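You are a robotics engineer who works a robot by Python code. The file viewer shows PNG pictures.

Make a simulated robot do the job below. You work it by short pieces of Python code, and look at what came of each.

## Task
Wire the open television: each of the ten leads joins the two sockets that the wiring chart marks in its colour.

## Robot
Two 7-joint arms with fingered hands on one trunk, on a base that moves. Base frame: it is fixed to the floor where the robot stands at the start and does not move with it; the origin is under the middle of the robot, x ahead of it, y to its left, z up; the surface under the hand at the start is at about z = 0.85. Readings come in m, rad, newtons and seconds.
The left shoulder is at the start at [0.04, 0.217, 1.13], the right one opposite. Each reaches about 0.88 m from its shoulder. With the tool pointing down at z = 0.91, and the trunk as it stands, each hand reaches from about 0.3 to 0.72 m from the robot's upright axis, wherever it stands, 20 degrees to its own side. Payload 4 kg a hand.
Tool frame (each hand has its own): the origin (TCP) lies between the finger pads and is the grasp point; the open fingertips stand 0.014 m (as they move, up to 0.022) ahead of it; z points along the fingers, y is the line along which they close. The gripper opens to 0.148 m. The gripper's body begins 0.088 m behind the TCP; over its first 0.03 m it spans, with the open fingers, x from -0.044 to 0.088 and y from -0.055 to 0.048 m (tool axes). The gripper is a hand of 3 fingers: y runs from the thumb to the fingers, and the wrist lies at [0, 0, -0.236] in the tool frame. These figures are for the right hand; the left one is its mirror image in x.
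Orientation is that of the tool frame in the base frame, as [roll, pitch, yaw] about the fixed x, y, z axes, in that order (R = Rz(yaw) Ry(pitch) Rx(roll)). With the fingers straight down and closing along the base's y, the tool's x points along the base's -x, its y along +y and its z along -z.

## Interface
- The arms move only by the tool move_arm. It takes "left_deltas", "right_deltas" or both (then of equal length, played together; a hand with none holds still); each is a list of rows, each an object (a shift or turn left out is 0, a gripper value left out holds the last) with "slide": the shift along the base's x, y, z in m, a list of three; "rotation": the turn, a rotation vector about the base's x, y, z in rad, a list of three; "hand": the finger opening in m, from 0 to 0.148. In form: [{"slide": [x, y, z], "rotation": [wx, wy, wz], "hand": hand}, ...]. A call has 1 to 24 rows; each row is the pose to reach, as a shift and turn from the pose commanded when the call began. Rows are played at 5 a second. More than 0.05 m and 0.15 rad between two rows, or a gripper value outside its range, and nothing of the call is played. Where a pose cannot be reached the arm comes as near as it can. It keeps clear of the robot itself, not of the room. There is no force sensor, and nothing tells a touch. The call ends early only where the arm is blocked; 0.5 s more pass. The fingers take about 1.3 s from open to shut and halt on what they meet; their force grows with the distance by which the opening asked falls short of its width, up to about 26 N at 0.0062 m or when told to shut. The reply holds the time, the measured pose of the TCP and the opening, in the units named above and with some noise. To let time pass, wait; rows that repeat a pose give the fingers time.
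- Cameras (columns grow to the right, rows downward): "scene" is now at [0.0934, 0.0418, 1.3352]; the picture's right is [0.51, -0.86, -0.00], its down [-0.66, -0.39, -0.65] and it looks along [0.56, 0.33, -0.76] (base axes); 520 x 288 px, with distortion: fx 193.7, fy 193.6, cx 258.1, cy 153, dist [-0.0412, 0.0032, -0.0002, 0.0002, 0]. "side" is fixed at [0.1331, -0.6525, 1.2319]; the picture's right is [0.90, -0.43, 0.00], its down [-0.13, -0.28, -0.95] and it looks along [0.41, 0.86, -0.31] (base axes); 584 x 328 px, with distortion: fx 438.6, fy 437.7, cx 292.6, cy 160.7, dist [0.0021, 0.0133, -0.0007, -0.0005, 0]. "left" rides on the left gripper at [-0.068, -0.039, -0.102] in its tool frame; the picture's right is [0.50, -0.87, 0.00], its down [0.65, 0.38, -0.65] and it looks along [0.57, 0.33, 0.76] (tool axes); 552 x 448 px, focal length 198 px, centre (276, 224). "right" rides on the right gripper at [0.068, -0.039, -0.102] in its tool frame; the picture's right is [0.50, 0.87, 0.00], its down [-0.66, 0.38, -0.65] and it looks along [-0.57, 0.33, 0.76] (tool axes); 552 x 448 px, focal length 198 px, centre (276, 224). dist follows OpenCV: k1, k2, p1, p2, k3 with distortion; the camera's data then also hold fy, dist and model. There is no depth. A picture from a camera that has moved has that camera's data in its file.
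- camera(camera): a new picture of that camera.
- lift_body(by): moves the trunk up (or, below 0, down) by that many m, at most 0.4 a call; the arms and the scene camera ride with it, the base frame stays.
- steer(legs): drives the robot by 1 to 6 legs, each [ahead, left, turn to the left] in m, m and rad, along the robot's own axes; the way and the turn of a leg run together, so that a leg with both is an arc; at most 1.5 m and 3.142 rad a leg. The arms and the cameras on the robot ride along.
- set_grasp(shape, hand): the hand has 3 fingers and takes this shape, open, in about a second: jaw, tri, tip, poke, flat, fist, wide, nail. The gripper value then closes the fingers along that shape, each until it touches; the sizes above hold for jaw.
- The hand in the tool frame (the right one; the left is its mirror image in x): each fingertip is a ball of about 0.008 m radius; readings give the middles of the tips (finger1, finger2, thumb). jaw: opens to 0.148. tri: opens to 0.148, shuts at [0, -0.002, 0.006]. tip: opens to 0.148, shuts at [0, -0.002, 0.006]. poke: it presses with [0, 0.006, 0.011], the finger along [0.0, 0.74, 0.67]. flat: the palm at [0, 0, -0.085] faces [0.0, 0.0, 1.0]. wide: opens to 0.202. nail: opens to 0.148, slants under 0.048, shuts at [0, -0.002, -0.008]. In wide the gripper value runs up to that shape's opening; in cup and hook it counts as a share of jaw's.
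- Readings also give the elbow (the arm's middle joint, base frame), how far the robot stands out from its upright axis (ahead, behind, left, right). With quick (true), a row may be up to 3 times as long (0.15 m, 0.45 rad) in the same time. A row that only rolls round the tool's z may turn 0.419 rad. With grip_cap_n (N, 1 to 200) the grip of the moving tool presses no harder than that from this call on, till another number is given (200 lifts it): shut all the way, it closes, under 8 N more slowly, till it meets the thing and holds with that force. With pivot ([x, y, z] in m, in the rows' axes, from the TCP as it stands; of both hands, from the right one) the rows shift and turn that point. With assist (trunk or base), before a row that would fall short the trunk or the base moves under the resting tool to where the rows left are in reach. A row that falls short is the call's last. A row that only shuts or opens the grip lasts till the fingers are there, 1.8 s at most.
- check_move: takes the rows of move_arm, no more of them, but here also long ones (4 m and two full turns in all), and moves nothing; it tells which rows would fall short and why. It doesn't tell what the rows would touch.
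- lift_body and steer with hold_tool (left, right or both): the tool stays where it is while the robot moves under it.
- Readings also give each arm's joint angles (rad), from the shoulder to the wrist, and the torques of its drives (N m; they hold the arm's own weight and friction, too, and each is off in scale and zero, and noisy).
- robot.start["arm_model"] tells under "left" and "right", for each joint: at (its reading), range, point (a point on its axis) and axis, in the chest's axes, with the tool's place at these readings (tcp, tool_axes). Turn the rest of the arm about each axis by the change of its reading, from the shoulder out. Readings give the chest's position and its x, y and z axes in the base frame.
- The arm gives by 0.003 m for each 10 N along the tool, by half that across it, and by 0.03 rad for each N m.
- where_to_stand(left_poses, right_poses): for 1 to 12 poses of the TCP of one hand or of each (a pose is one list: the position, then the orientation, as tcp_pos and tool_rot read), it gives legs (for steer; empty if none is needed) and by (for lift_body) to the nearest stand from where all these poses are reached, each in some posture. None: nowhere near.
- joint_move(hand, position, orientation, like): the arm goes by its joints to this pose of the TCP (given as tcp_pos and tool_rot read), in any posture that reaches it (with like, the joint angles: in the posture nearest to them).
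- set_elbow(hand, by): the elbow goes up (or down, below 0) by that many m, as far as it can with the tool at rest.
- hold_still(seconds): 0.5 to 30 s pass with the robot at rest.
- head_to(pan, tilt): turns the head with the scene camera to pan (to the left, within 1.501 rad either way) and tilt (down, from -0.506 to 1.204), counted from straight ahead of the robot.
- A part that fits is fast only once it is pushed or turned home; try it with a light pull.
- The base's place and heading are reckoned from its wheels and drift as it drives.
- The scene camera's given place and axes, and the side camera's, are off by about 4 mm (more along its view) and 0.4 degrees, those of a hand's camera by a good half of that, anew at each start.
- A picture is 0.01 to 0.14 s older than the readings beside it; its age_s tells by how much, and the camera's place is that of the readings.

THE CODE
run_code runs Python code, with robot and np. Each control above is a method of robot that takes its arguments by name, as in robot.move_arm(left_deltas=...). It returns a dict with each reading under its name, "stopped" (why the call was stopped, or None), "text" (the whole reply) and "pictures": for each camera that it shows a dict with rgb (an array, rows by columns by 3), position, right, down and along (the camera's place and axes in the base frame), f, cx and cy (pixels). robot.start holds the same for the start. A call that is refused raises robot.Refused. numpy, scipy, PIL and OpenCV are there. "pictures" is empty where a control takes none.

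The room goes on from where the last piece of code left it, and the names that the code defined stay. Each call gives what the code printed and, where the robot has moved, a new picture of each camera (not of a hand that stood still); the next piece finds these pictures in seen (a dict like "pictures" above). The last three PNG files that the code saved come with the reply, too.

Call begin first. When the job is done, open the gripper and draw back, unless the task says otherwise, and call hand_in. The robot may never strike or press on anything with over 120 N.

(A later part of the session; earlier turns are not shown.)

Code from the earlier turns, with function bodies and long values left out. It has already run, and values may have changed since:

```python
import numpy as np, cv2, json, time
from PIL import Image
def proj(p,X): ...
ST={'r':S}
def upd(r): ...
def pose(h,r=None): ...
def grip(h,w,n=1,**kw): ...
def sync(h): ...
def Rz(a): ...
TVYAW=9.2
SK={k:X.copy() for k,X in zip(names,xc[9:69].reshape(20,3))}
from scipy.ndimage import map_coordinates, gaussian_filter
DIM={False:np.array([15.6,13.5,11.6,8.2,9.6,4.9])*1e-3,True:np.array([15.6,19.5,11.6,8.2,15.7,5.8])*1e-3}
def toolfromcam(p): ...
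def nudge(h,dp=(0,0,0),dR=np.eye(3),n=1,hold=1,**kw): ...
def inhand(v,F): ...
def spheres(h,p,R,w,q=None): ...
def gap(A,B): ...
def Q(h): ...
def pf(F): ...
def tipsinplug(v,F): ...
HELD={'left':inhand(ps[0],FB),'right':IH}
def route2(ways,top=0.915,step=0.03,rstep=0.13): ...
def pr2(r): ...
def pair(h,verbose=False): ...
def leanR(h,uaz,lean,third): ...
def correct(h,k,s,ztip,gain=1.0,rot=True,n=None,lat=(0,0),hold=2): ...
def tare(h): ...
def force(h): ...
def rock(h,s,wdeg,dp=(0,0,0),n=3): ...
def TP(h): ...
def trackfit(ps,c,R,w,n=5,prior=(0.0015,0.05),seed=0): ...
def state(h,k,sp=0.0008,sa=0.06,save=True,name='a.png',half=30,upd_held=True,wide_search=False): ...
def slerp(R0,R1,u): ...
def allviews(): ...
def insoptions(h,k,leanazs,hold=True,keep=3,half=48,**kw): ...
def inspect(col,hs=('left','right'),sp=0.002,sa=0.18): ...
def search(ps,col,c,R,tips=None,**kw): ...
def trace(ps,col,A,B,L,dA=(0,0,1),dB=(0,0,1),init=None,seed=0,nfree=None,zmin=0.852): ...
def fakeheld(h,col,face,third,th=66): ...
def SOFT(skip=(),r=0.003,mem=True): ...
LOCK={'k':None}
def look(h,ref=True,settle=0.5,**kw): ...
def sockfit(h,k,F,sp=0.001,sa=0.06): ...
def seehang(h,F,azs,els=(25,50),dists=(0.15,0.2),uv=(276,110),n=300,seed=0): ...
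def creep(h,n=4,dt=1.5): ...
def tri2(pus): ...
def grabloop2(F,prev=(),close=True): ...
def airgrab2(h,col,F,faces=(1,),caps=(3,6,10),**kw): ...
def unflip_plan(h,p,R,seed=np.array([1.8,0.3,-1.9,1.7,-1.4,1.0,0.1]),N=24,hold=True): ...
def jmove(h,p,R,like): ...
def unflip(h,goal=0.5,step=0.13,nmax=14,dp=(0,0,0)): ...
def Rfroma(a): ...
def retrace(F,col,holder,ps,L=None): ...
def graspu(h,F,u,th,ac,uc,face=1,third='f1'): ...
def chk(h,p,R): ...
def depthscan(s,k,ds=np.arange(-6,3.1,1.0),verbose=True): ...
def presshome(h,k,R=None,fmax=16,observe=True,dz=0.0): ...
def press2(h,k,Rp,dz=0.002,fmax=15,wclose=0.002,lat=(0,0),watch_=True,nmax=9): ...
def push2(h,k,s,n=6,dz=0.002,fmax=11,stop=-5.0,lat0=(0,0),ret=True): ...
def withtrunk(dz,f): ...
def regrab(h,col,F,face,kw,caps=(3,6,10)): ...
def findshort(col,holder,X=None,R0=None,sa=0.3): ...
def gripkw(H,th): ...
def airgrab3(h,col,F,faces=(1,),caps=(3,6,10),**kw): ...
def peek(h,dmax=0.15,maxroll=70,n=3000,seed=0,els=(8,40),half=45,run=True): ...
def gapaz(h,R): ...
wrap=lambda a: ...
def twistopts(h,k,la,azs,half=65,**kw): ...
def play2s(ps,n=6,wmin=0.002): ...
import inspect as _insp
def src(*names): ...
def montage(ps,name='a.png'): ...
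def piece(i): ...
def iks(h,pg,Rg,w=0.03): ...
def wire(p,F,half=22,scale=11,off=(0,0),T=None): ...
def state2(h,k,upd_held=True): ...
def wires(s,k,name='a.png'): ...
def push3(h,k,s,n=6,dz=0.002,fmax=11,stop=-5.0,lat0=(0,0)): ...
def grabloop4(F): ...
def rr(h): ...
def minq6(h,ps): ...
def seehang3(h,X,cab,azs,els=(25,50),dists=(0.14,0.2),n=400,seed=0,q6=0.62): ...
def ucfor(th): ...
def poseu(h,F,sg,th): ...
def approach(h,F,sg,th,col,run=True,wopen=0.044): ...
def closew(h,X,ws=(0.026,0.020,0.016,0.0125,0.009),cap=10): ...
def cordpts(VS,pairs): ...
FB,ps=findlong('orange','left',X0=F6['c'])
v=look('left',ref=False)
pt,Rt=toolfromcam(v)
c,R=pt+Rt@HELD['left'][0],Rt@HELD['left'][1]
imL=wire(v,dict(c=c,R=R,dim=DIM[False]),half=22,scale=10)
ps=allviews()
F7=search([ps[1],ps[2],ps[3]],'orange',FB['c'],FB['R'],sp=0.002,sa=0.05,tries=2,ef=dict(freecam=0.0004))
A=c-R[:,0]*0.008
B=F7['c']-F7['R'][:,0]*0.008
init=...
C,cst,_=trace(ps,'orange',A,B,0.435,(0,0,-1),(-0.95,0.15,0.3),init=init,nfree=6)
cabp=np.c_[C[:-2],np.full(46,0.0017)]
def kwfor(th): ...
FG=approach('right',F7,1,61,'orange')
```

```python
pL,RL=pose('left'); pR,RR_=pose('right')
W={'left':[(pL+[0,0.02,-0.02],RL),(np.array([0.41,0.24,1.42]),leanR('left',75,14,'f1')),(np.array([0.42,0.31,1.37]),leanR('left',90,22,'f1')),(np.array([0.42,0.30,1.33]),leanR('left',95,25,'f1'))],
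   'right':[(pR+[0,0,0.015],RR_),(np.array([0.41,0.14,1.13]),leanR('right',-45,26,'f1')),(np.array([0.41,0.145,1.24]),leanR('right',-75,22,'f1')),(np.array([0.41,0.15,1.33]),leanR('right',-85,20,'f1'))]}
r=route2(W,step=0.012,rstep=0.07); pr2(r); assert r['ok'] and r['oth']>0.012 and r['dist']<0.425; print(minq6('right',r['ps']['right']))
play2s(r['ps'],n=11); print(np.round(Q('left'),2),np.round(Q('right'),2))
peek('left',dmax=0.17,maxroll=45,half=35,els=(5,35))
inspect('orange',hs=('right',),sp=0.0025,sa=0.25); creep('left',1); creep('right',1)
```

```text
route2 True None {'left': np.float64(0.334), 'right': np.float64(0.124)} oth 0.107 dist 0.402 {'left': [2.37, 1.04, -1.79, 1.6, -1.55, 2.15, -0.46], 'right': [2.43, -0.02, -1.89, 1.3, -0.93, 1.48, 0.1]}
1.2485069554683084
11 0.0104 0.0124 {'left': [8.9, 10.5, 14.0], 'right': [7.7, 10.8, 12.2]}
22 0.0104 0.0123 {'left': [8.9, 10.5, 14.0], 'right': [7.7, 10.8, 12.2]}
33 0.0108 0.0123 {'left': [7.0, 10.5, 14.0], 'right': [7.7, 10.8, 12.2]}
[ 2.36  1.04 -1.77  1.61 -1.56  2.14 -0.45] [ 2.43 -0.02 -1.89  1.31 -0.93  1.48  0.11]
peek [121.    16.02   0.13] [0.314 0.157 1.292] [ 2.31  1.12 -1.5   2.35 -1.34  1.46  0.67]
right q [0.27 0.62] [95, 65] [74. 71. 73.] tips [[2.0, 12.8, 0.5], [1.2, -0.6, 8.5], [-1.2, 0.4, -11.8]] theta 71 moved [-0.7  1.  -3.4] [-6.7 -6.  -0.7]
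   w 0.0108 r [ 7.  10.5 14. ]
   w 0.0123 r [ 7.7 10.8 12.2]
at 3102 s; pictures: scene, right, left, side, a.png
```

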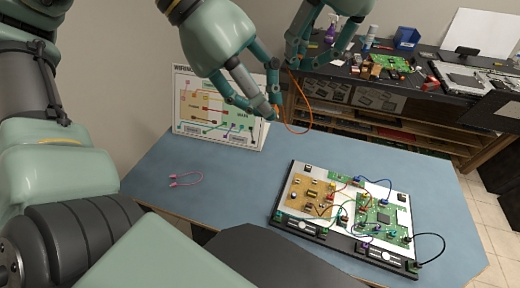

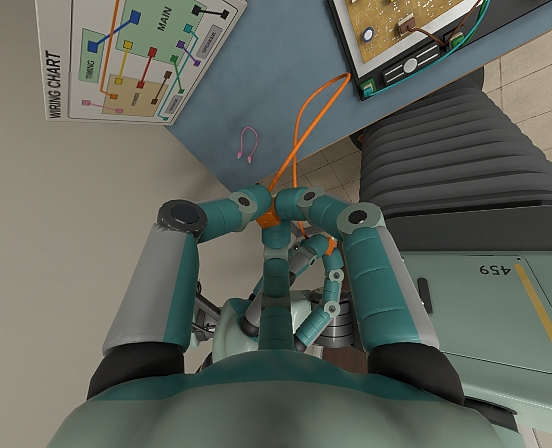

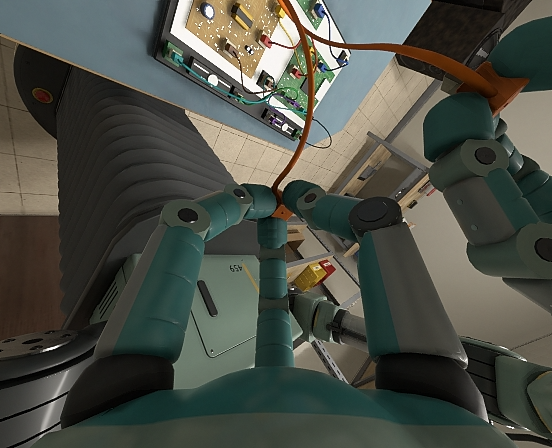

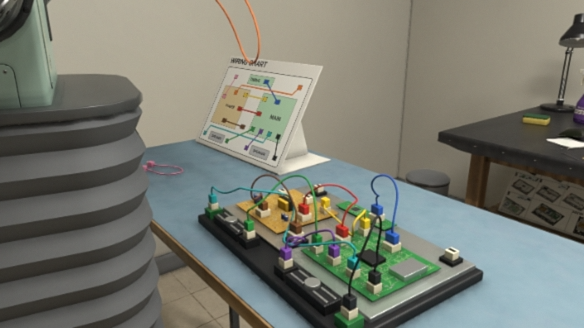

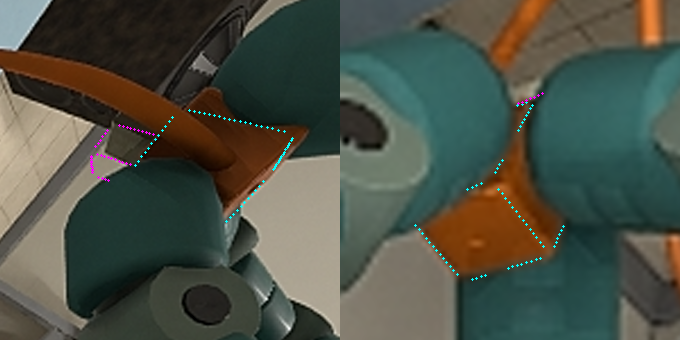

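```python
W={'left':[(np.array([0.42,0.30,1.33]),leanR('left',95,25,'f1'))],'right':[None]}
r=route2(W,step=0.012,rstep=0.07); pr2(r); assert r['ok'] and r['oth']>0.012
play2s(r['ps'],n=20)
peek('right',dmax=0.17,maxroll=45,half=35,els=(5,35))
inspect('orange',hs=('left',),sp=0.0025,sa=0.2); creep('left',1); creep('right',1)
```

```text
route2 True None {'left': np.float64(0.334), 'right': np.float64(0.376)} oth 0.020 dist 0.150 {'left': [2.35, 1.04, -1.77, 1.6, -1.56, 2.14, -0.46], 'right': [2.42, -0.02, -1.89, 1.3, -0.93, 1.49, 0.1]}
20 0.0108 0.0123 {'left': [7.0, 10.5, 14.0], 'right': [7.7, 10.8, 12.2]}
peek [-85.26  20.96   0.12] [0.369 0.251 1.277] [ 2.43 -0.12 -1.84  1.61 -1.05  0.82  0.45]
left q [0.77 0.55] [81, 60] [220. 221. 222.] tips [[-2.5, 11.0, -1.2], [-3.9, 1.3, -11.6], [-4.1, -2.7, 11.0]] theta 74 moved [ 1.5 -1.3  1.4] [-3.5  0.7 -3.7]
   w 0.0108 r [ 7.  10.5 14. ]
   w 0.0123 r [ 7.7 10.8 12.2]
at 3112 s; pictures: scene, right, left, side, a.png
```

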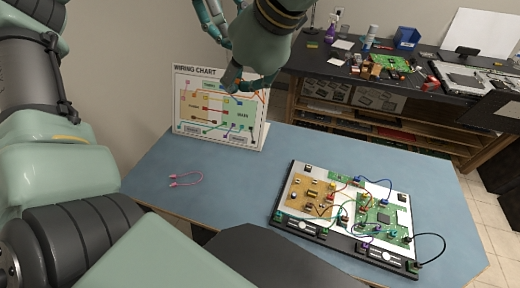

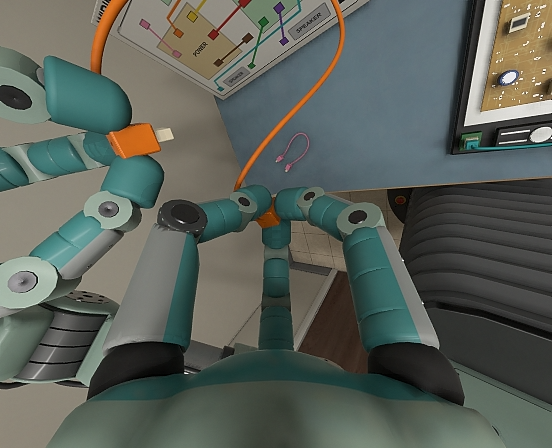

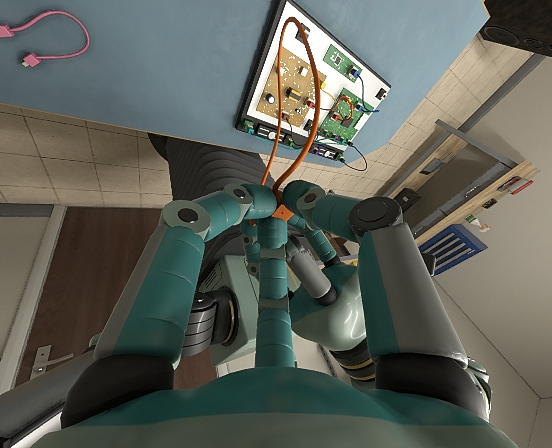

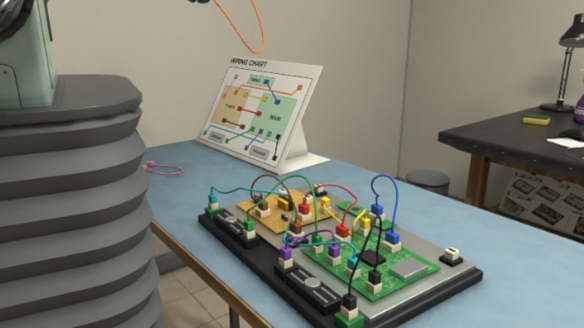

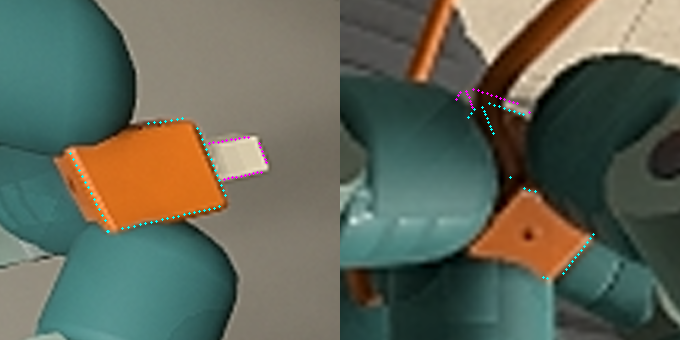

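```python
W={'left':[None],'right':[(np.array([0.43,0.15,1.32]),leanR('right',-85,22,'f1'))]}
r=route2(W,step=0.012,rstep=0.07); pr2(r); assert r['ok'] and r['oth']>0.012
play2s(r['ps'],n=20)
r=robot.lift_body(by=-0.132); upd(r); sync('left'); sync('right'); print(ST['r']['chest position'],pose('left')[0],pose('right')[0],rr('left'),rr('right'))
LOCK['k']='orangeA'
IO=insoptions('left','orangeA',[99],els=(12,38),half=62,dmax=0.2,dist=(0.07,0.17),hts=(0.025,0.15),gapang=80,leans=(-5,70),keep=10)
```

```text
route2 True None {'left': np.float64(0.335), 'right': np.float64(0.361)} oth 0.020 dist 0.150 {'left': [2.36, 1.04, -1.77, 1.61, -1.55, 2.14, -0.44], 'right': [2.37, -0.0, -1.89, 1.29, -0.94, 1.44, 0.09]}
20 0.0108 0.0123 {'left': [7.0, 10.5, 14.0], 'right': [7.7, 10.8, 12.2]}
[0.0044, 0.0019, 1.1339] [0.4197 0.2983 1.2   ] [0.4294 0.1504 1.1877] [ 7.  10.5 14. ] [ 7.7 10.8 12.2]
lean 99 env 0.0095 lim 0.74 soft 0.045 [ 1.74  0.52 -1.8   1.77 -1.79  1.33  0.47]
     0.157 [ 0.4681 -0.0189  0.9708] [ 1.73  0.49 -1.9   1.43 -0.87  1.41 -0.6 ] {'camaz': -66, 'el': 30, 'dist': 0.185, 'az': -119, 'uaz': -56, 'lean': 51, 'roll': 19, 'uv': [221.0, 54.0], 'pen': 0.0}
     0.164 [ 0.4791 -0.0291  0.9808] [ 1.76  0.42 -1.92  1.28 -0.95  1.64 -0.92] {'camaz': -57, 'el': 36, 'dist': 0.194, 'az': -110, 'uaz': -49, 'lean': 48, 'roll': 11, 'uv': [235.0, 41.0], 'pen': 0.0}
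     0.173 [ 0.4578 -0.0198  0.9409] [ 1.67  0.44 -1.91  1.37 -0.94  1.52 -0.89] {'camaz': -62, 'el': 27, 'dist': 0.156, 'az': -124, 'uaz': -48, 'lean': 51, 'roll': 11, 'uv': [193.0, 41.0], 'pen': 0.042}
     0.179 [ 0.4648 -0.084   0.9368] [ 1.89  0.42 -2.11  1.47 -1.11  1.53 -0.81] {'camaz': -68, 'el': 28, 'dist': 0.204, 'az': -108, 'uaz': -36, 'lean': 31, 'roll': 22, 'uv': [78.0, 63.0], 'pen': 0.036}
     0.18 [ 0.4617 -0.0164  0.9457] [ 1.7   0.54 -1.88  1.56 -0.95  1.24 -0.74] {'camaz': -66, 'el': 32, 'dist': 0.17, 'az': -123, 'uaz': -61, 'lean': 47, 'roll': -1, 'uv': [227.0, 61.0], 'pen': 0.032}
     0.183 [ 0.4845 -0.1009  0.9603] [ 1.93  0.44 -2.1   1.42 -1.16  1.6  -1.03] {'camaz': -64, 'el': 35, 'dist': 0.23, 'az': -99, 'uaz': -38, 'lean': 28, 'roll': 10, 'uv': [108.0, 40.0], 'pen': 0.02}
     0.183 [ 0.4592 -0.0395  0.9418] [ 1.84  0.44 -2.03  1.51 -1.02  1.39 -0.65] {'camaz': -67, 'el': 32, 'dist': 0.18, 'az': -118, 'uaz': -48, 'lean': 36, 'roll': 15, 'uv': [155.0, 68.0], 'pen': 0.037}
     0.185 [ 0.4604 -0.0212  0.9539] [ 1.81  0.54 -1.97  1.64 -0.94  1.14 -0.38] {'camaz': -73, 'el': 32, 'dist': 0.187, 'az': -122, 'uaz': -65, 'lean': 42, 'roll': 11, 'uv': [205.0, 82.0], 'pen': 0.022}
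     0.186 [ 0.473  -0.0261  0.9529] [ 1.77  0.39 -1.96  1.34 -1.    1.56 -0.93] {'camaz': -56, 'el': 35, 'dist': 0.173, 'az': -114, 'uaz': -46, 'lean': 42, 'roll': 8, 'uv': [207.0, 57.0], 'pen': 0.036}
     0.187 [0.3769 0.0678 0.9542] [ 2.35  0.04 -2.28  2.29 -2.25  0.51  2.59] {'camaz': -142, 'el': 37, 'dist': 0.207, 'az': -184, 'uaz': -124, 'lean': 29, 'roll': 4, 'uv': [147.0, 51.0], 'pen': 0.022}
at 3116 s; pictures: scene, right, left, side
```

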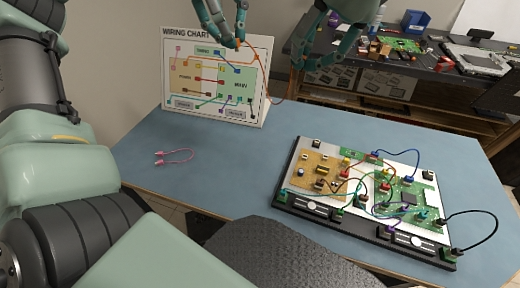

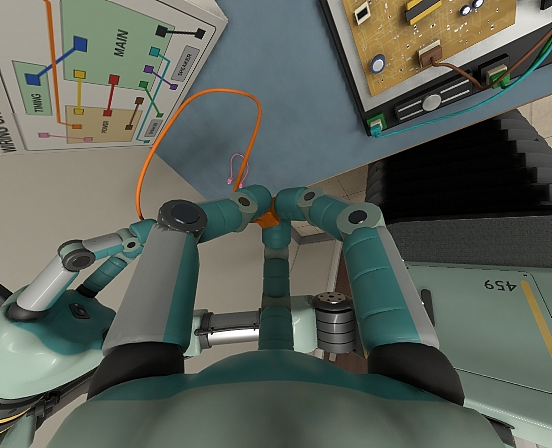

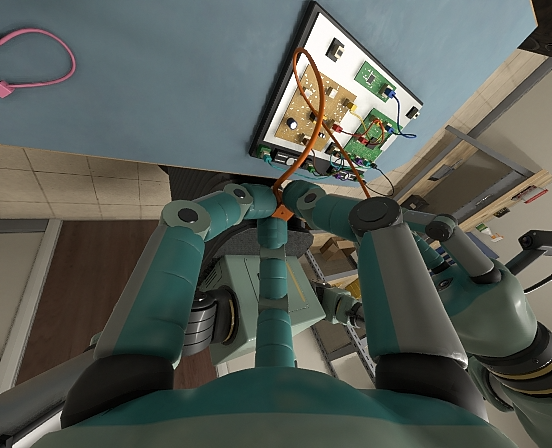

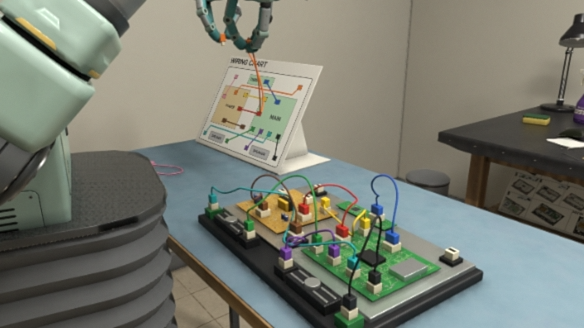

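```python
pI,RI,V=IO[99]; c=V[0]; pL,RL=pose('left'); pR,RR_=pose('right')
W={'left':[(np.array([0.50,0.18,1.19]),slerp(RL,RI,0.5)),(np.array([0.565,0.08,1.13]),RI),(np.array([0.57,0.075,1.07]),RI)],
   'right':[(np.array([0.49,0.04,1.19]),slerp(RR_,c[2],0.3)),(np.array([0.54,-0.03,1.15]),slerp(RR_,c[2],0.6)),(np.array([0.54,-0.03,1.10]),slerp(RR_,c[2],0.7))]}
r=route2(W,step=0.015,rstep=0.07,top=0.9); pr2(r); assert r['ok'] and r['oth']>0.012
print(min(gap(spheres('right',p_,R_,TP('right')),SOFT()) for p_,R_ in r['ps']['right']))
play2s(r['ps'],n=12)
ps=allviews(); montage(ps,'c.png')
```

```text
route2 True None {'left': np.float64(0.155), 'right': np.float64(0.17)} oth 0.062 dist 0.148 {'left': [1.97, 0.42, -1.73, 1.35, -1.62, 1.69, 0.04], 'right': [1.96, 0.33, -1.96, 1.0, -0.94, 1.83, -0.74]}
0.09928132783234478
12 0.0107 0.0123 {'left': [7.0, 10.5, 14.0], 'right': [7.7, 10.8, 12.2]}
24 0.0107 0.0123 {'left': [7.0, 10.5, 14.0], 'right': [7.4, 10.8, 12.2]}
at 3124 s; pictures: scene, right, left, side, c.png
```

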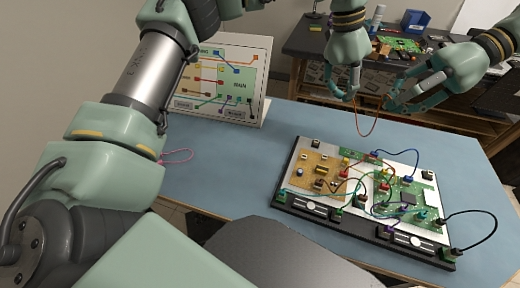

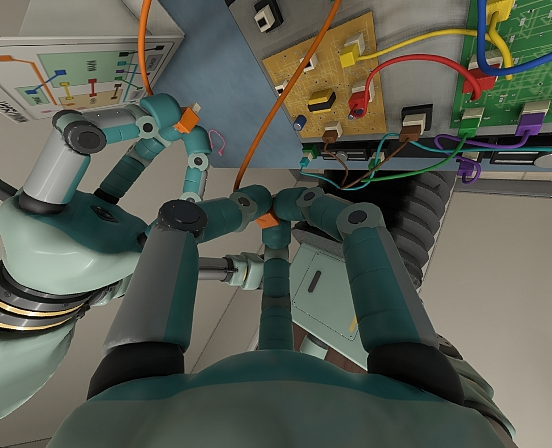

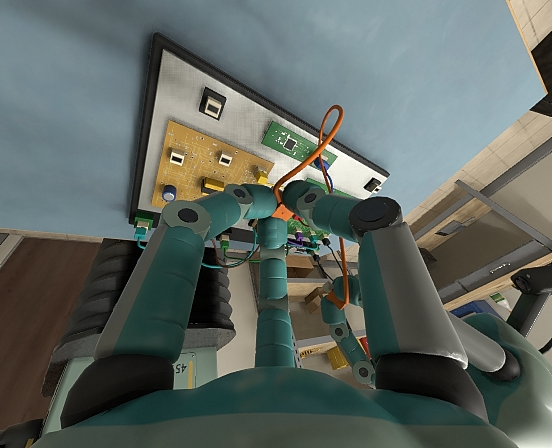

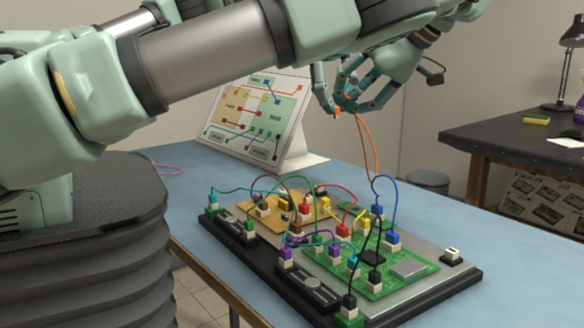

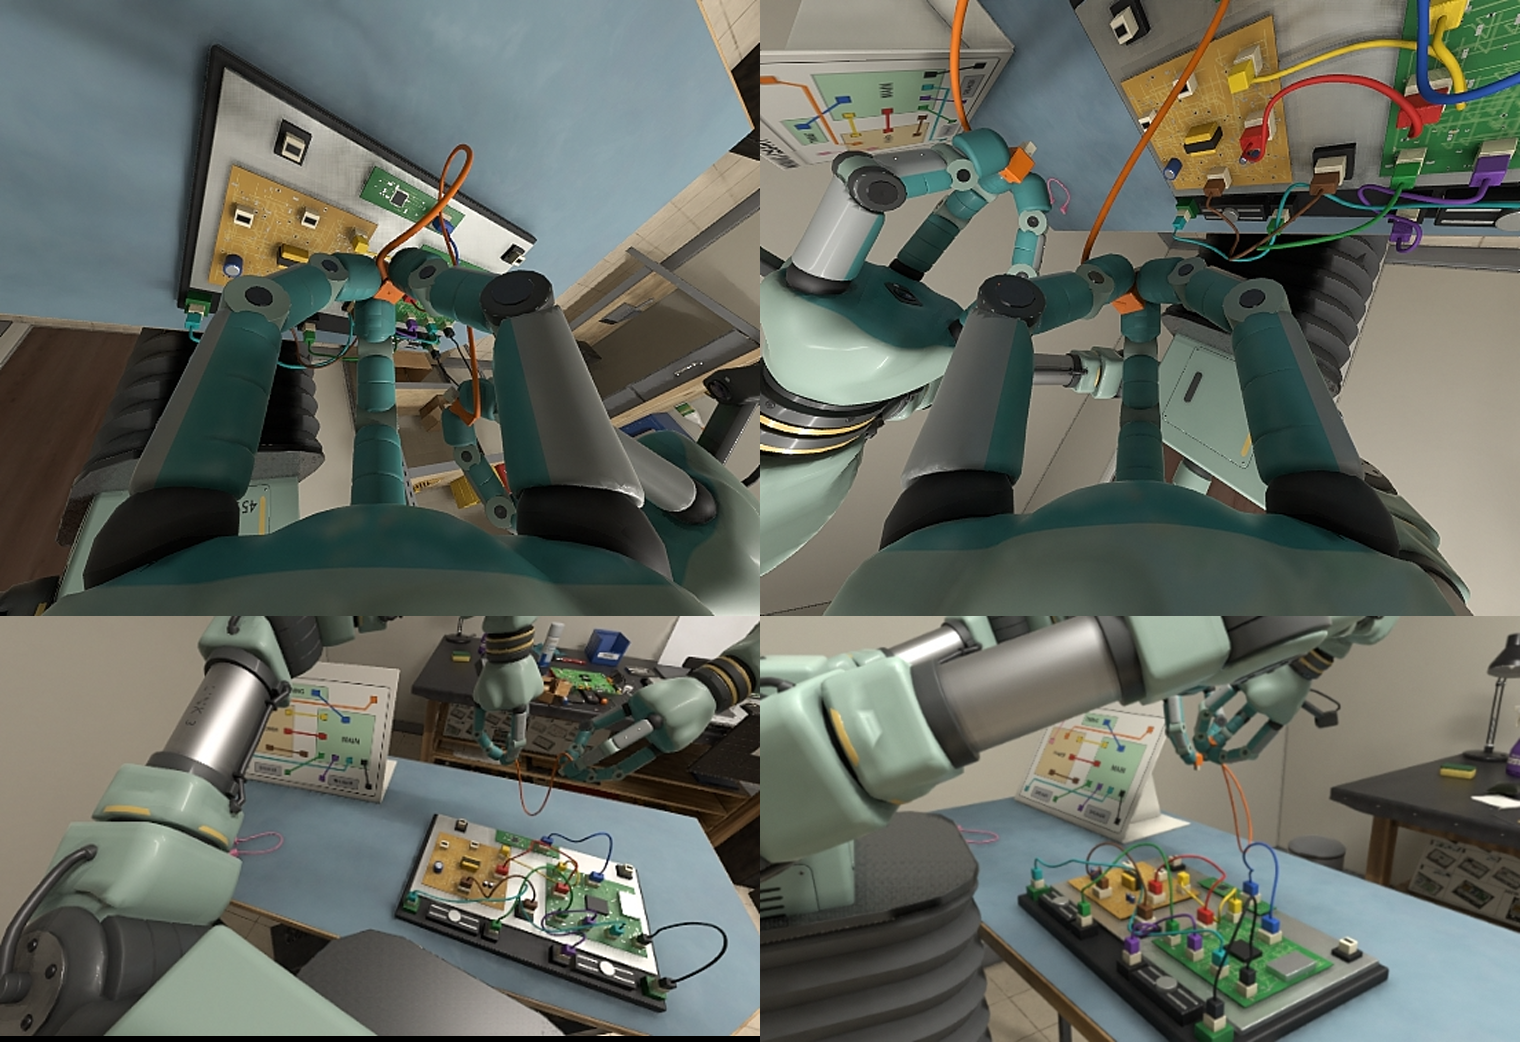

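```python
W={'left':[(np.array([0.555,0.07,1.01]),RI),(pI+[0.012,0,0.05],RI),(pI+[0,0,0.018],RI)],
   'right':[(np.array([0.52,-0.027,1.055]),c[2]),(c[1]+[0.01,0,0.04],c[2]),(c[1],c[2])]}
r=route2(W,step=0.012,rstep=0.07,top=0.897); pr2(r); assert r['ok'] and r['oth']>0.012
print(min(gap(spheres('right',p_,R_,TP('right')),SOFT()) for p_,R_ in r['ps']['right']))
play2s(r['ps'],n=8); tare('left')
s=state('left','orangeA',sp=0.0012,sa=0.05,wide_search=True,upd_held=False); wires(s,'orangeA','b.png')
```

```text
route2 True None {'left': np.float64(0.019), 'right': np.float64(0.039)} oth 0.037 dist 0.113 {'left': [1.73, 0.54, -1.73, 1.78, -1.82, 1.42, 0.45], 'right': [1.72, 0.5, -1.89, 1.44, -0.88, 1.41, -0.58]}
0.011528460910338535
8 0.0107 0.0123 {'left': [7.6, 10.5, 14.0], 'right': [7.4, 10.8, 12.2]}
16 0.0107 0.0123 {'left': [7.6, 10.5, 14.0], 'right': [7.4, 10.8, 12.2]}
tip [ 0.4  0.3 10.2] tilt [0.8 0.7] yaw -8.8 q [0.72 0.48] [104, 69] ref 11 11 slip [-0.2  0.1  0.1] [ 0.9 -0.4 -9. ] tz 34.6 F [ 0.1  0.5 -0.2]
at 3129 s; pictures: scene, right, left, side, a.png, b.png
```

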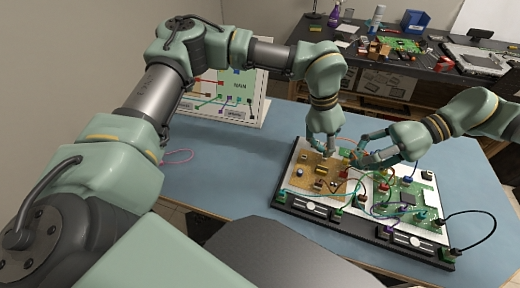

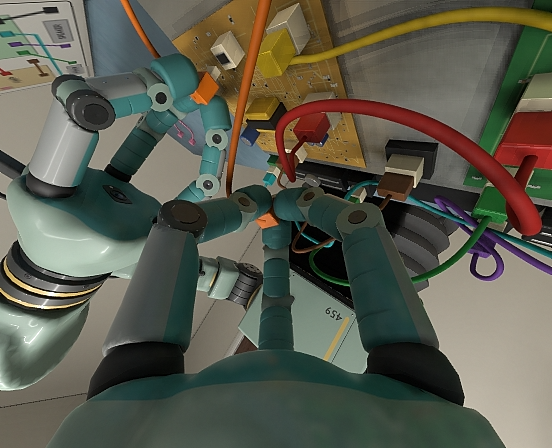

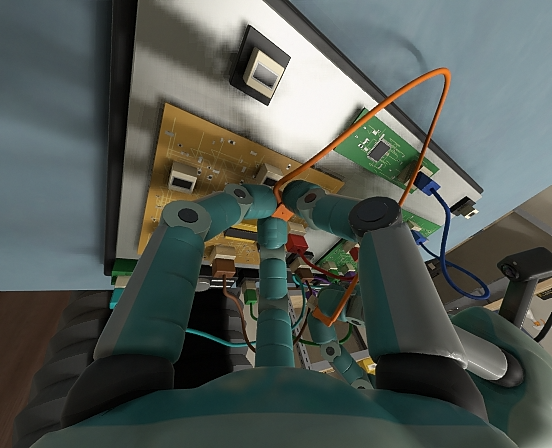

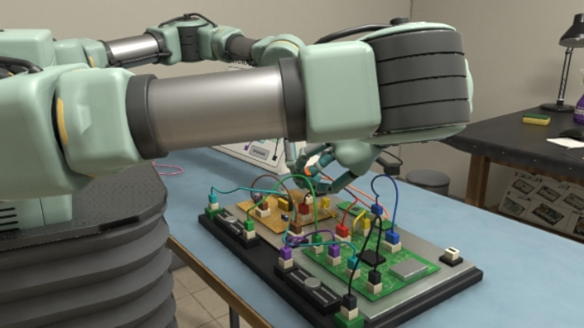

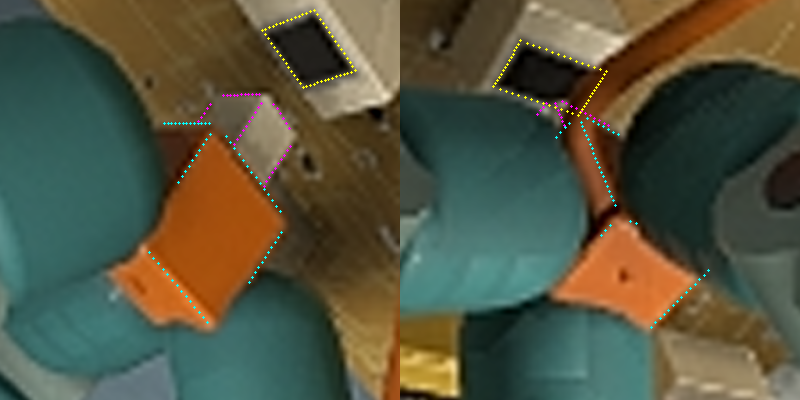

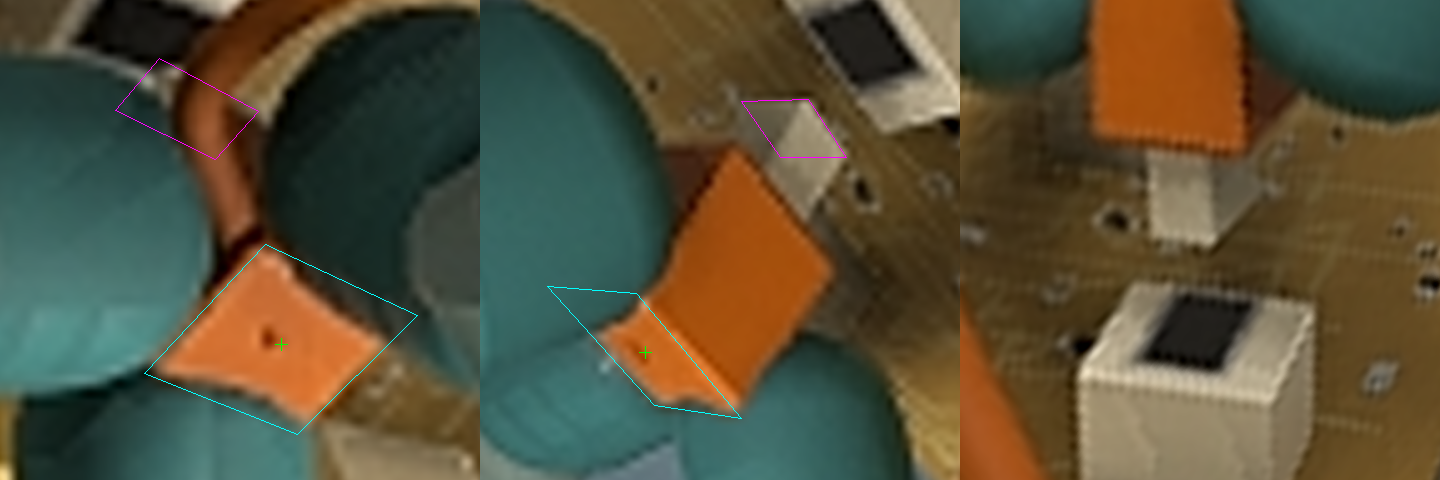

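```python
def dotfind(p,X,rad=3.0):
    uv=proj(p,X)[0]; sc_=8; hf=6; M=np.array([[1/sc_,0,uv[0]-hf],[0,1/sc_,uv[1]-hf]],np.float32)
    im=cv2.warpAffine(np.ascontiguousarray(p['rgb']),M,(2*hf*sc_,2*hf*sc_),flags=cv2.INTER_CUBIC|cv2.WARP_INVERSE_MAP).astype(np.float32)[...,0]
    dg=gaussian_filter(im,10)-gaussian_filter(im,4); yy,xx=np.mgrid[:2*hf*sc_,:2*hf*sc_]; dg[np.hypot(xx-hf*sc_,yy-hf*sc_)>rad*sc_]=-99
    i=np.unravel_index(dg.argmax(),dg.shape); return uv-hf+np.array(i[::-1])/sc_,dg.max()
def dotfix(s,h,apply=True):
    F=s['F']; X=F['c']-F['R'][:,0]*0.0078; uv,st_=dotfind(s['v'],X); d=X-s['o']['position']; d/=np.linalg.norm(d)
    J=(proj(s['v'],X+d*0.001)[0]-proj(s['v'],X)[0]); e=uv-proj(s['v'],X)[0]; x=e@J/(J@J); print('dot',np.round(e,2),'strength %.0f'%st_,'along ray %.2f mm'%x,'rest',np.round(e-J*x,2))
    if apply: F['c']=F['c']+d*x*1e-3; HELD[h]=inhand(s['v'],F)
dotfix(s,'left'); s=state2('left','orangeA')
for z_ in (0.004,0.0015,0.0015):
    correct('left','orangeA',s,z_,0.9); s=state2('left','orangeA'); dotfix(s,'left',False)
wires(s,'orangeA'); print(rr('left'),tipsinplug(s['v'],s['F']))
```

```text
dot [-1.25 -0.38] strength 36 along ray 0.84 mm rest [ 0.01 -0.05]
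tip [0.2 1.2 9.9] tilt [1. 1.] yaw -8.7 q [0.75] [102] ref 11 11 slip [0.  0.  0.1] dep -0.4 [ 0.4 -0.2  0.1] tz 34.5 F [ 0.2  0.5 -0.5]
tip [-0.1 -0.3  3.4] tilt [0.5 0.5] yaw -1.2 q [0.76] [121] ref 10 12 slip [-0.6 -1.  -1.4] dep -0.9 [ 0.2 -0.3  0.2] tz 29.3 F [ 0.  -0.4 -0.8]
dot [2.38 1.75] strength 27 along ray -1.86 mm rest [-0.28  0.72]
tip [-0.4  0.1  0.9] tilt [-0.1  0.4] yaw -1.0 q [0.83] [120] ref 10 12 slip [ 0.1 -0.  -0.1] dep -0.7 [ 0.1  0.2 -0.3] tz 26.8 F [ 0.1 -0.2 -0.4]
dot [2.25 1.88] strength 26 along ray -1.82 mm rest [-0.34  0.83]
tip [-0.  -0.5  1.6] tilt [0.  0.3] yaw -1.0 q [0.86] [120] ref 10 11 slip [0.1 0.3 0.5] dep -0.8 [ 0.  -0.2  0.1] tz 27.0 F [ 0.2  0.4 -0.3]
dot [2.25 1.88] strength 26 along ray -1.82 mm rest [-0.34  0.83]
[ 5.9 10.3 14. ] [[-4.5, 9.7, -1.7], [-5.3, -0.1, -10.6], [-4.9, -1.1, 12.3]]
at 3133 s; pictures: scene, left, side, a.png
```

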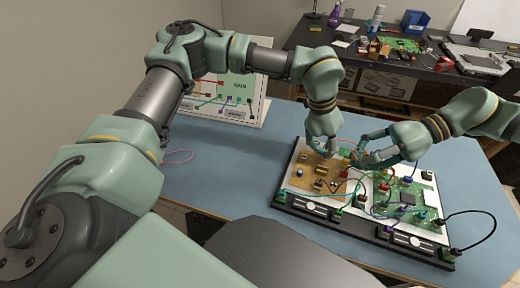

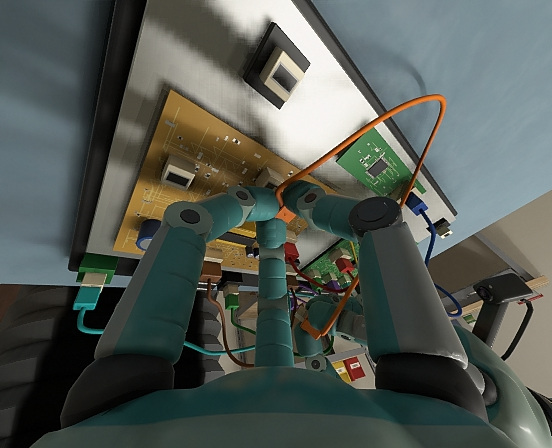

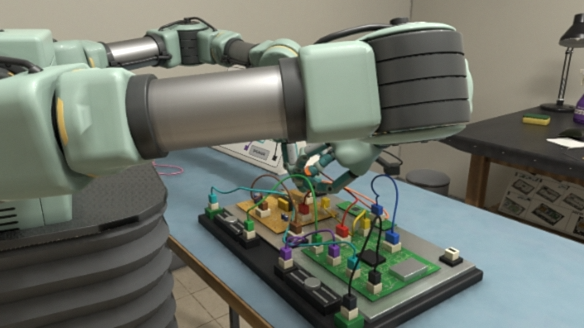

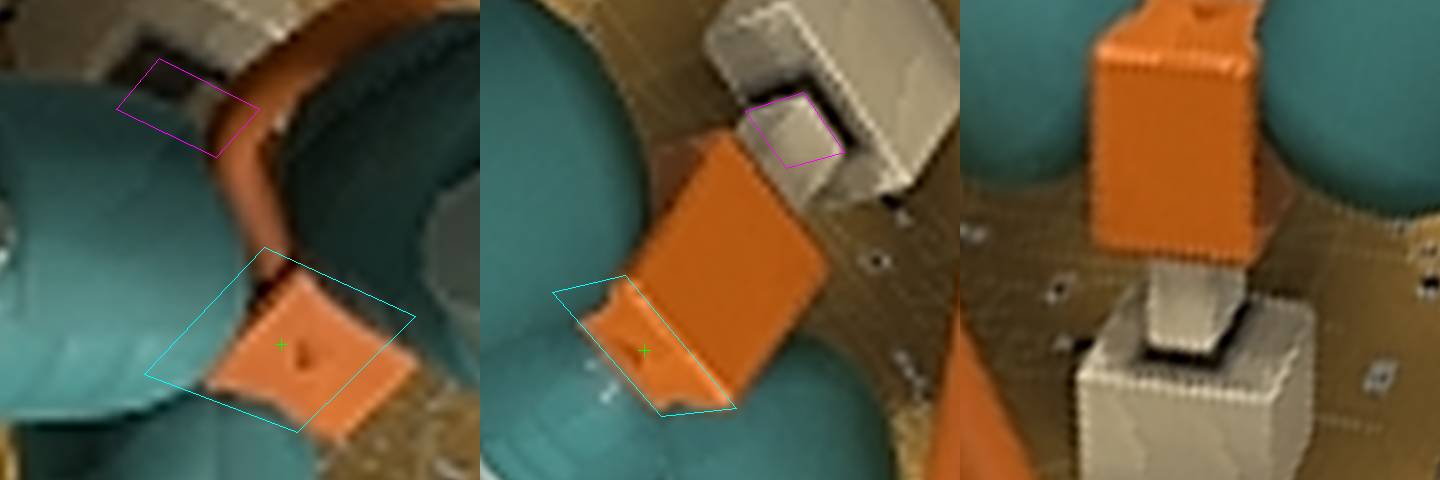

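```python
def state3(h,k):
    v,o,pt,Rt=pair(h); c,R=pt+Rt@HELD[h][0],Rt@HELD[h][1]; v['clipz']=o['clipz']=0.8966
    F=trackfit([o],c,R,False,prior=(0.001,0.04)); dd=F['c']-o['position']; dd/=np.linalg.norm(dd); F['c']=F['c']-dd*((F['c']-c)@dd); F['offs']=np.zeros((2,3))
    X=F['c']-F['R'][:,0]*0.0078; uv,st_=dotfind(v,X,4.0); J=(proj(v,X+dd*0.001)[0]-proj(v,X)[0]); e=uv-proj(v,X)[0]; x=e@J/(J@J); rest=np.linalg.norm(e-J*x)
    if st_>12 and rest<1.6: F['c']=F['c']+dd*x*1e-3
    dm=(F['c']-c)*1000; tip=Rz(TVYAW).T@(F['c']+F['R'][:,0]*0.016-SK[k])*1000; a=Rz(TVYAW).T@F['R']; yaw=np.degrees(np.arctan(-a[0,1]/a[1,1])); fo=Rz(TVYAW).T@force(h)
    print('tip',np.round(tip,1),'tilt',np.round(np.degrees(a[:2,0]),1),'yaw %.1f'%yaw,'q',np.round(F['q'],2),'ref',o['nref'],v['nref'],'slip',np.round(dm,1),'dot %.0f %.1f %.1f'%(st_,x,rest),'tz %.1f'%((pt[2]-0.896)*1000),'F',np.round(fo,1),rr(h))
    HELD[h]=inhand(v,F)
    return dict(F=F,v=v,o=o,pt=pt,Rt=Rt,tip=tip,tilt=np.degrees(a[:2,0]),yaw=yaw,slip=dm,force=fo)
s=state3('left','orangeA')
for z_ in (0.0015,0.0012):
    correct('left','orangeA',s,z_,0.9,rot=False,lat=(0,0.0002)); s=state3('left','orangeA')
wires(s,'orangeA'); print(rr('left'),tipsinplug(s['v'],s['F']))
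```

```text
tip [-0.1 -0.5  1.6] tilt [-0.1  0.2] yaw -1.0 q [0.86] ref 10 11 slip [-0. -0.  0.] dot 26 2.3 1.7 tz 27.1 F [ 0.1  0.1 -0.4] [ 5.9 10.3 14. ]
tip [0.7 0.2 1.2] tilt [0.  0.1] yaw -0.1 q [0.85] ref 10 11 slip [-0.  -0.1 -0.1] dot 29 2.3 1.7 tz 26.7 F [ 0.2 -0.1 -0.6] [ 5.9 10.3 14. ]
tip [0.4 1.4 1.9] tilt [ 0.6 -0.2] yaw -0.1 q [0.86] ref 10 11 slip [-0.   0.1  0.2] dot 26 2.2 1.9 tz 27.3 F [ 0.  -0.1 -0.5] [ 5.9 10.3 14. ]
[ 5.9 10.3 14. ] [[-4.6, 9.7, -1.4], [-5.3, 0.1, -10.4], [-4.7, -1.4, 12.5]]
at 3136 s; pictures: scene, side, a.png
```

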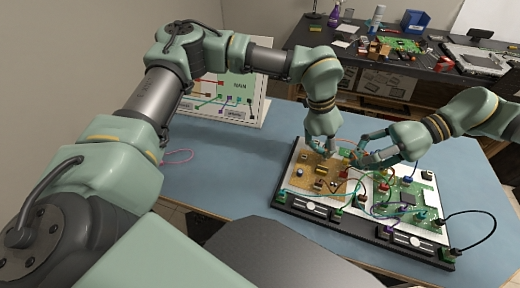

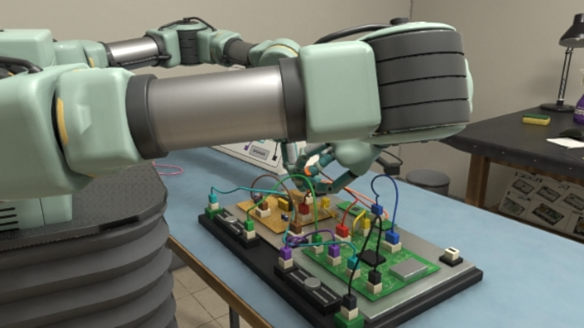

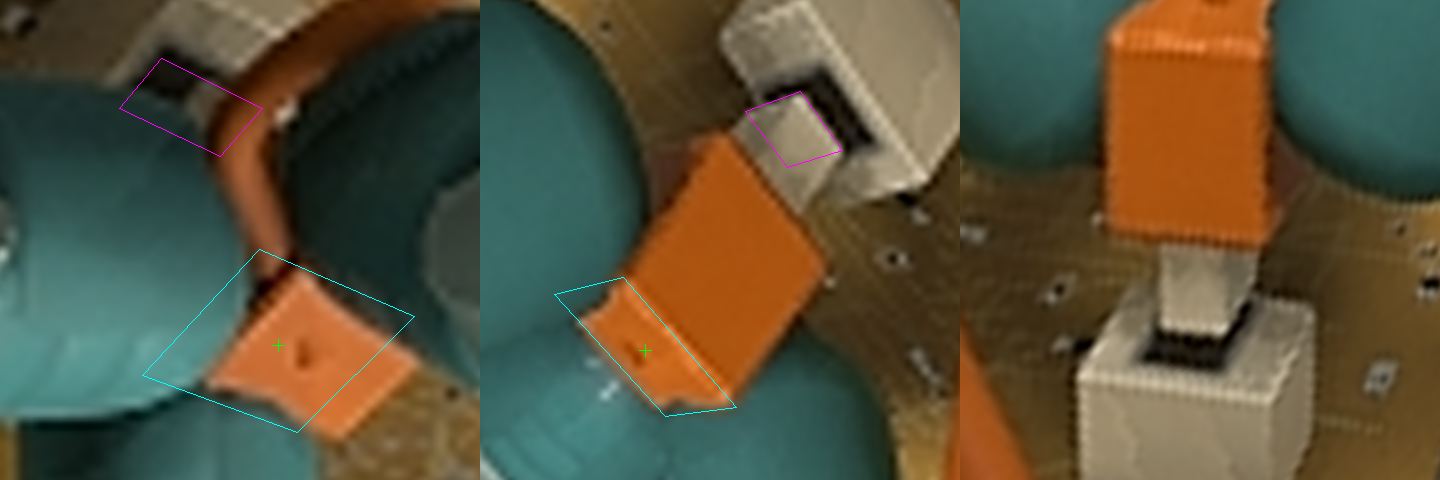

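```python
dotfix(s,'left')
exec(_insp.getsource(state3).replace("dotfind(v,X,4.0)","dotfind(v,X,2.6)").replace("def state3","def state4"))
s=state4('left','orangeA')
for z_ in (0.0015,0.0012):
    if abs(s['tip'][0])<0.3 and abs(s['tip'][1])<0.4 and s['tip'][2]<2: break
    correct('left','orangeA',s,z_,0.8,rot=False,lat=(0,0.0001)); s=state4('left','orangeA')
wires(s,'orangeA'); print(rr('left'),tipsinplug(s['v'],s['F']))
```

```text
dot [2.5  1.62] strength 25 along ray -1.91 mm rest [-0.21  0.53]
tip [0.8 0.4 2.8] tilt [-0.   1.2] yaw -0.2 q [0.81] ref 10 11 slip [-0.   0.3  0.2] dot 26 0.2 0.5 tz 27.3 F [ 0.1  0.2 -0.5] [ 5.9 10.3 14. ]
tip [ 0.1 -0.6  1.5] tilt [-0.2  1.1] yaw -0.6 q [0.79] ref 10 12 slip [-0.1 -0.3 -0.3] dot 26 -0.1 0.6 tz 26.3 F [ 0.   0.5 -0.3] [ 5.9 10.3 14. ]
tip [-0.1  0.2  0.9] tilt [-0.2  1.4] yaw -1.0 q [0.81] ref 10 12 slip [ 0.  -0.  -0.1] dot 27 0.0 0.8 tz 25.8 F [ 0.1 -0.4 -0.7] [ 5.9 10.3 14. ]
[ 5.9 10.3 14. ] [[-3.8, 11.5, -2.1], [-4.7, 1.7, -10.9], [-4.5, 0.7, 12.0]]
at 3139 s; pictures: scene, side, a.png
```

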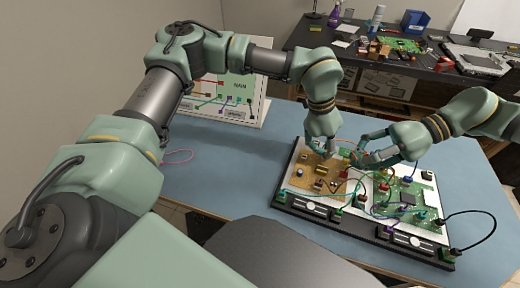

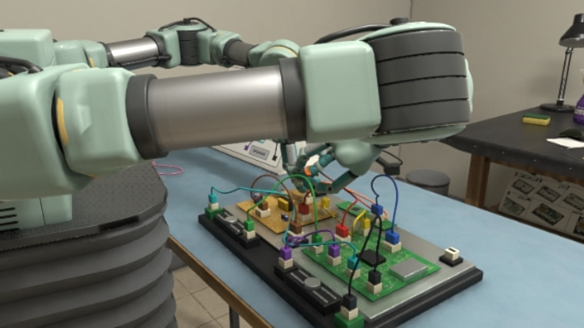

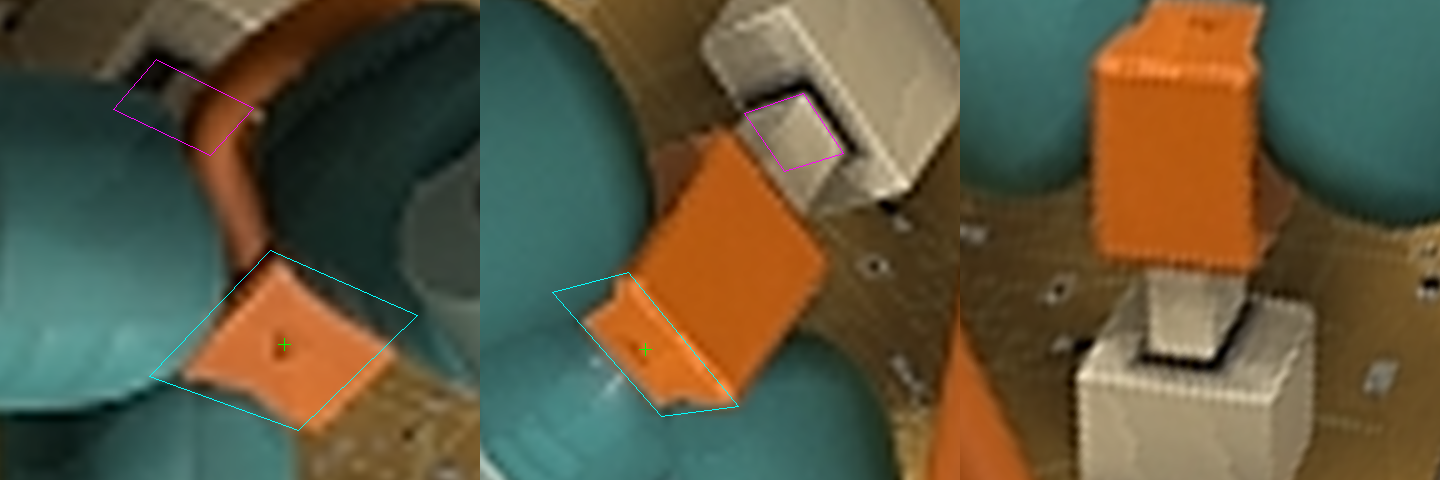

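```python
exec(_insp.getsource(push3).replace("state2","state4").replace("def push3","def push4"))
rock('left',s,[0,0,0],(0.0001,0.0009,0),n=1); s=state4('left','orangeA'); wires(s,'orangeA','c.png')
tare('left'); s=push4('left','orangeA',s,n=3,stop=-6.5,fmax=5)
```

```text
tip [-0.3  0.7  0.4] tilt [-0.5  1.4] yaw -1.4 q [0.78] ref 10 12 slip [0.1 0.  0. ] dot 27 -0.0 1.0 tz 25.4 F [ 0.2  0.  -0.5] [ 5.9 10.3 14. ]
tip [-0.7  1.7 -0.5] tilt [-1.4  2.7] yaw -1.9 q [0.85] ref 10 12 slip [-0.1  0.1 -0. ] dot 26 0.1 1.1 tz 24.4 F [-0.2 -0.1  0.4] [ 5.9 10.3 14. ]
tip [-0.8  1.2 -1.4] tilt [-0.4  1.8] yaw -1.5 q [0.83] ref 10 11 slip [0.2 0.4 0.8] dot 29 -0.1 0.7 tz 22.8 F [0.5 0.1 2.5] [ 5.9 10.3 14. ]
tip [-0.8  2.2 -1.5] tilt [-1.3  3. ] yaw -2.4 q [0.87] ref 10 11 slip [-0.4  0.3  0.3] dot 29 0.3 0.6 tz 22.3 F [-0.5  1.5  4.9] [ 4.9 10.3 14. ]
[[-3.3, 9.9, -2.3], [-3.4, 0.6, -11.0], [-3.7, 0.3, 12.0]] 0.0109 [ 4.9 10.3 14. ]
at 3145 s; pictures: scene, left, side, c.png, b.png, a.png
```

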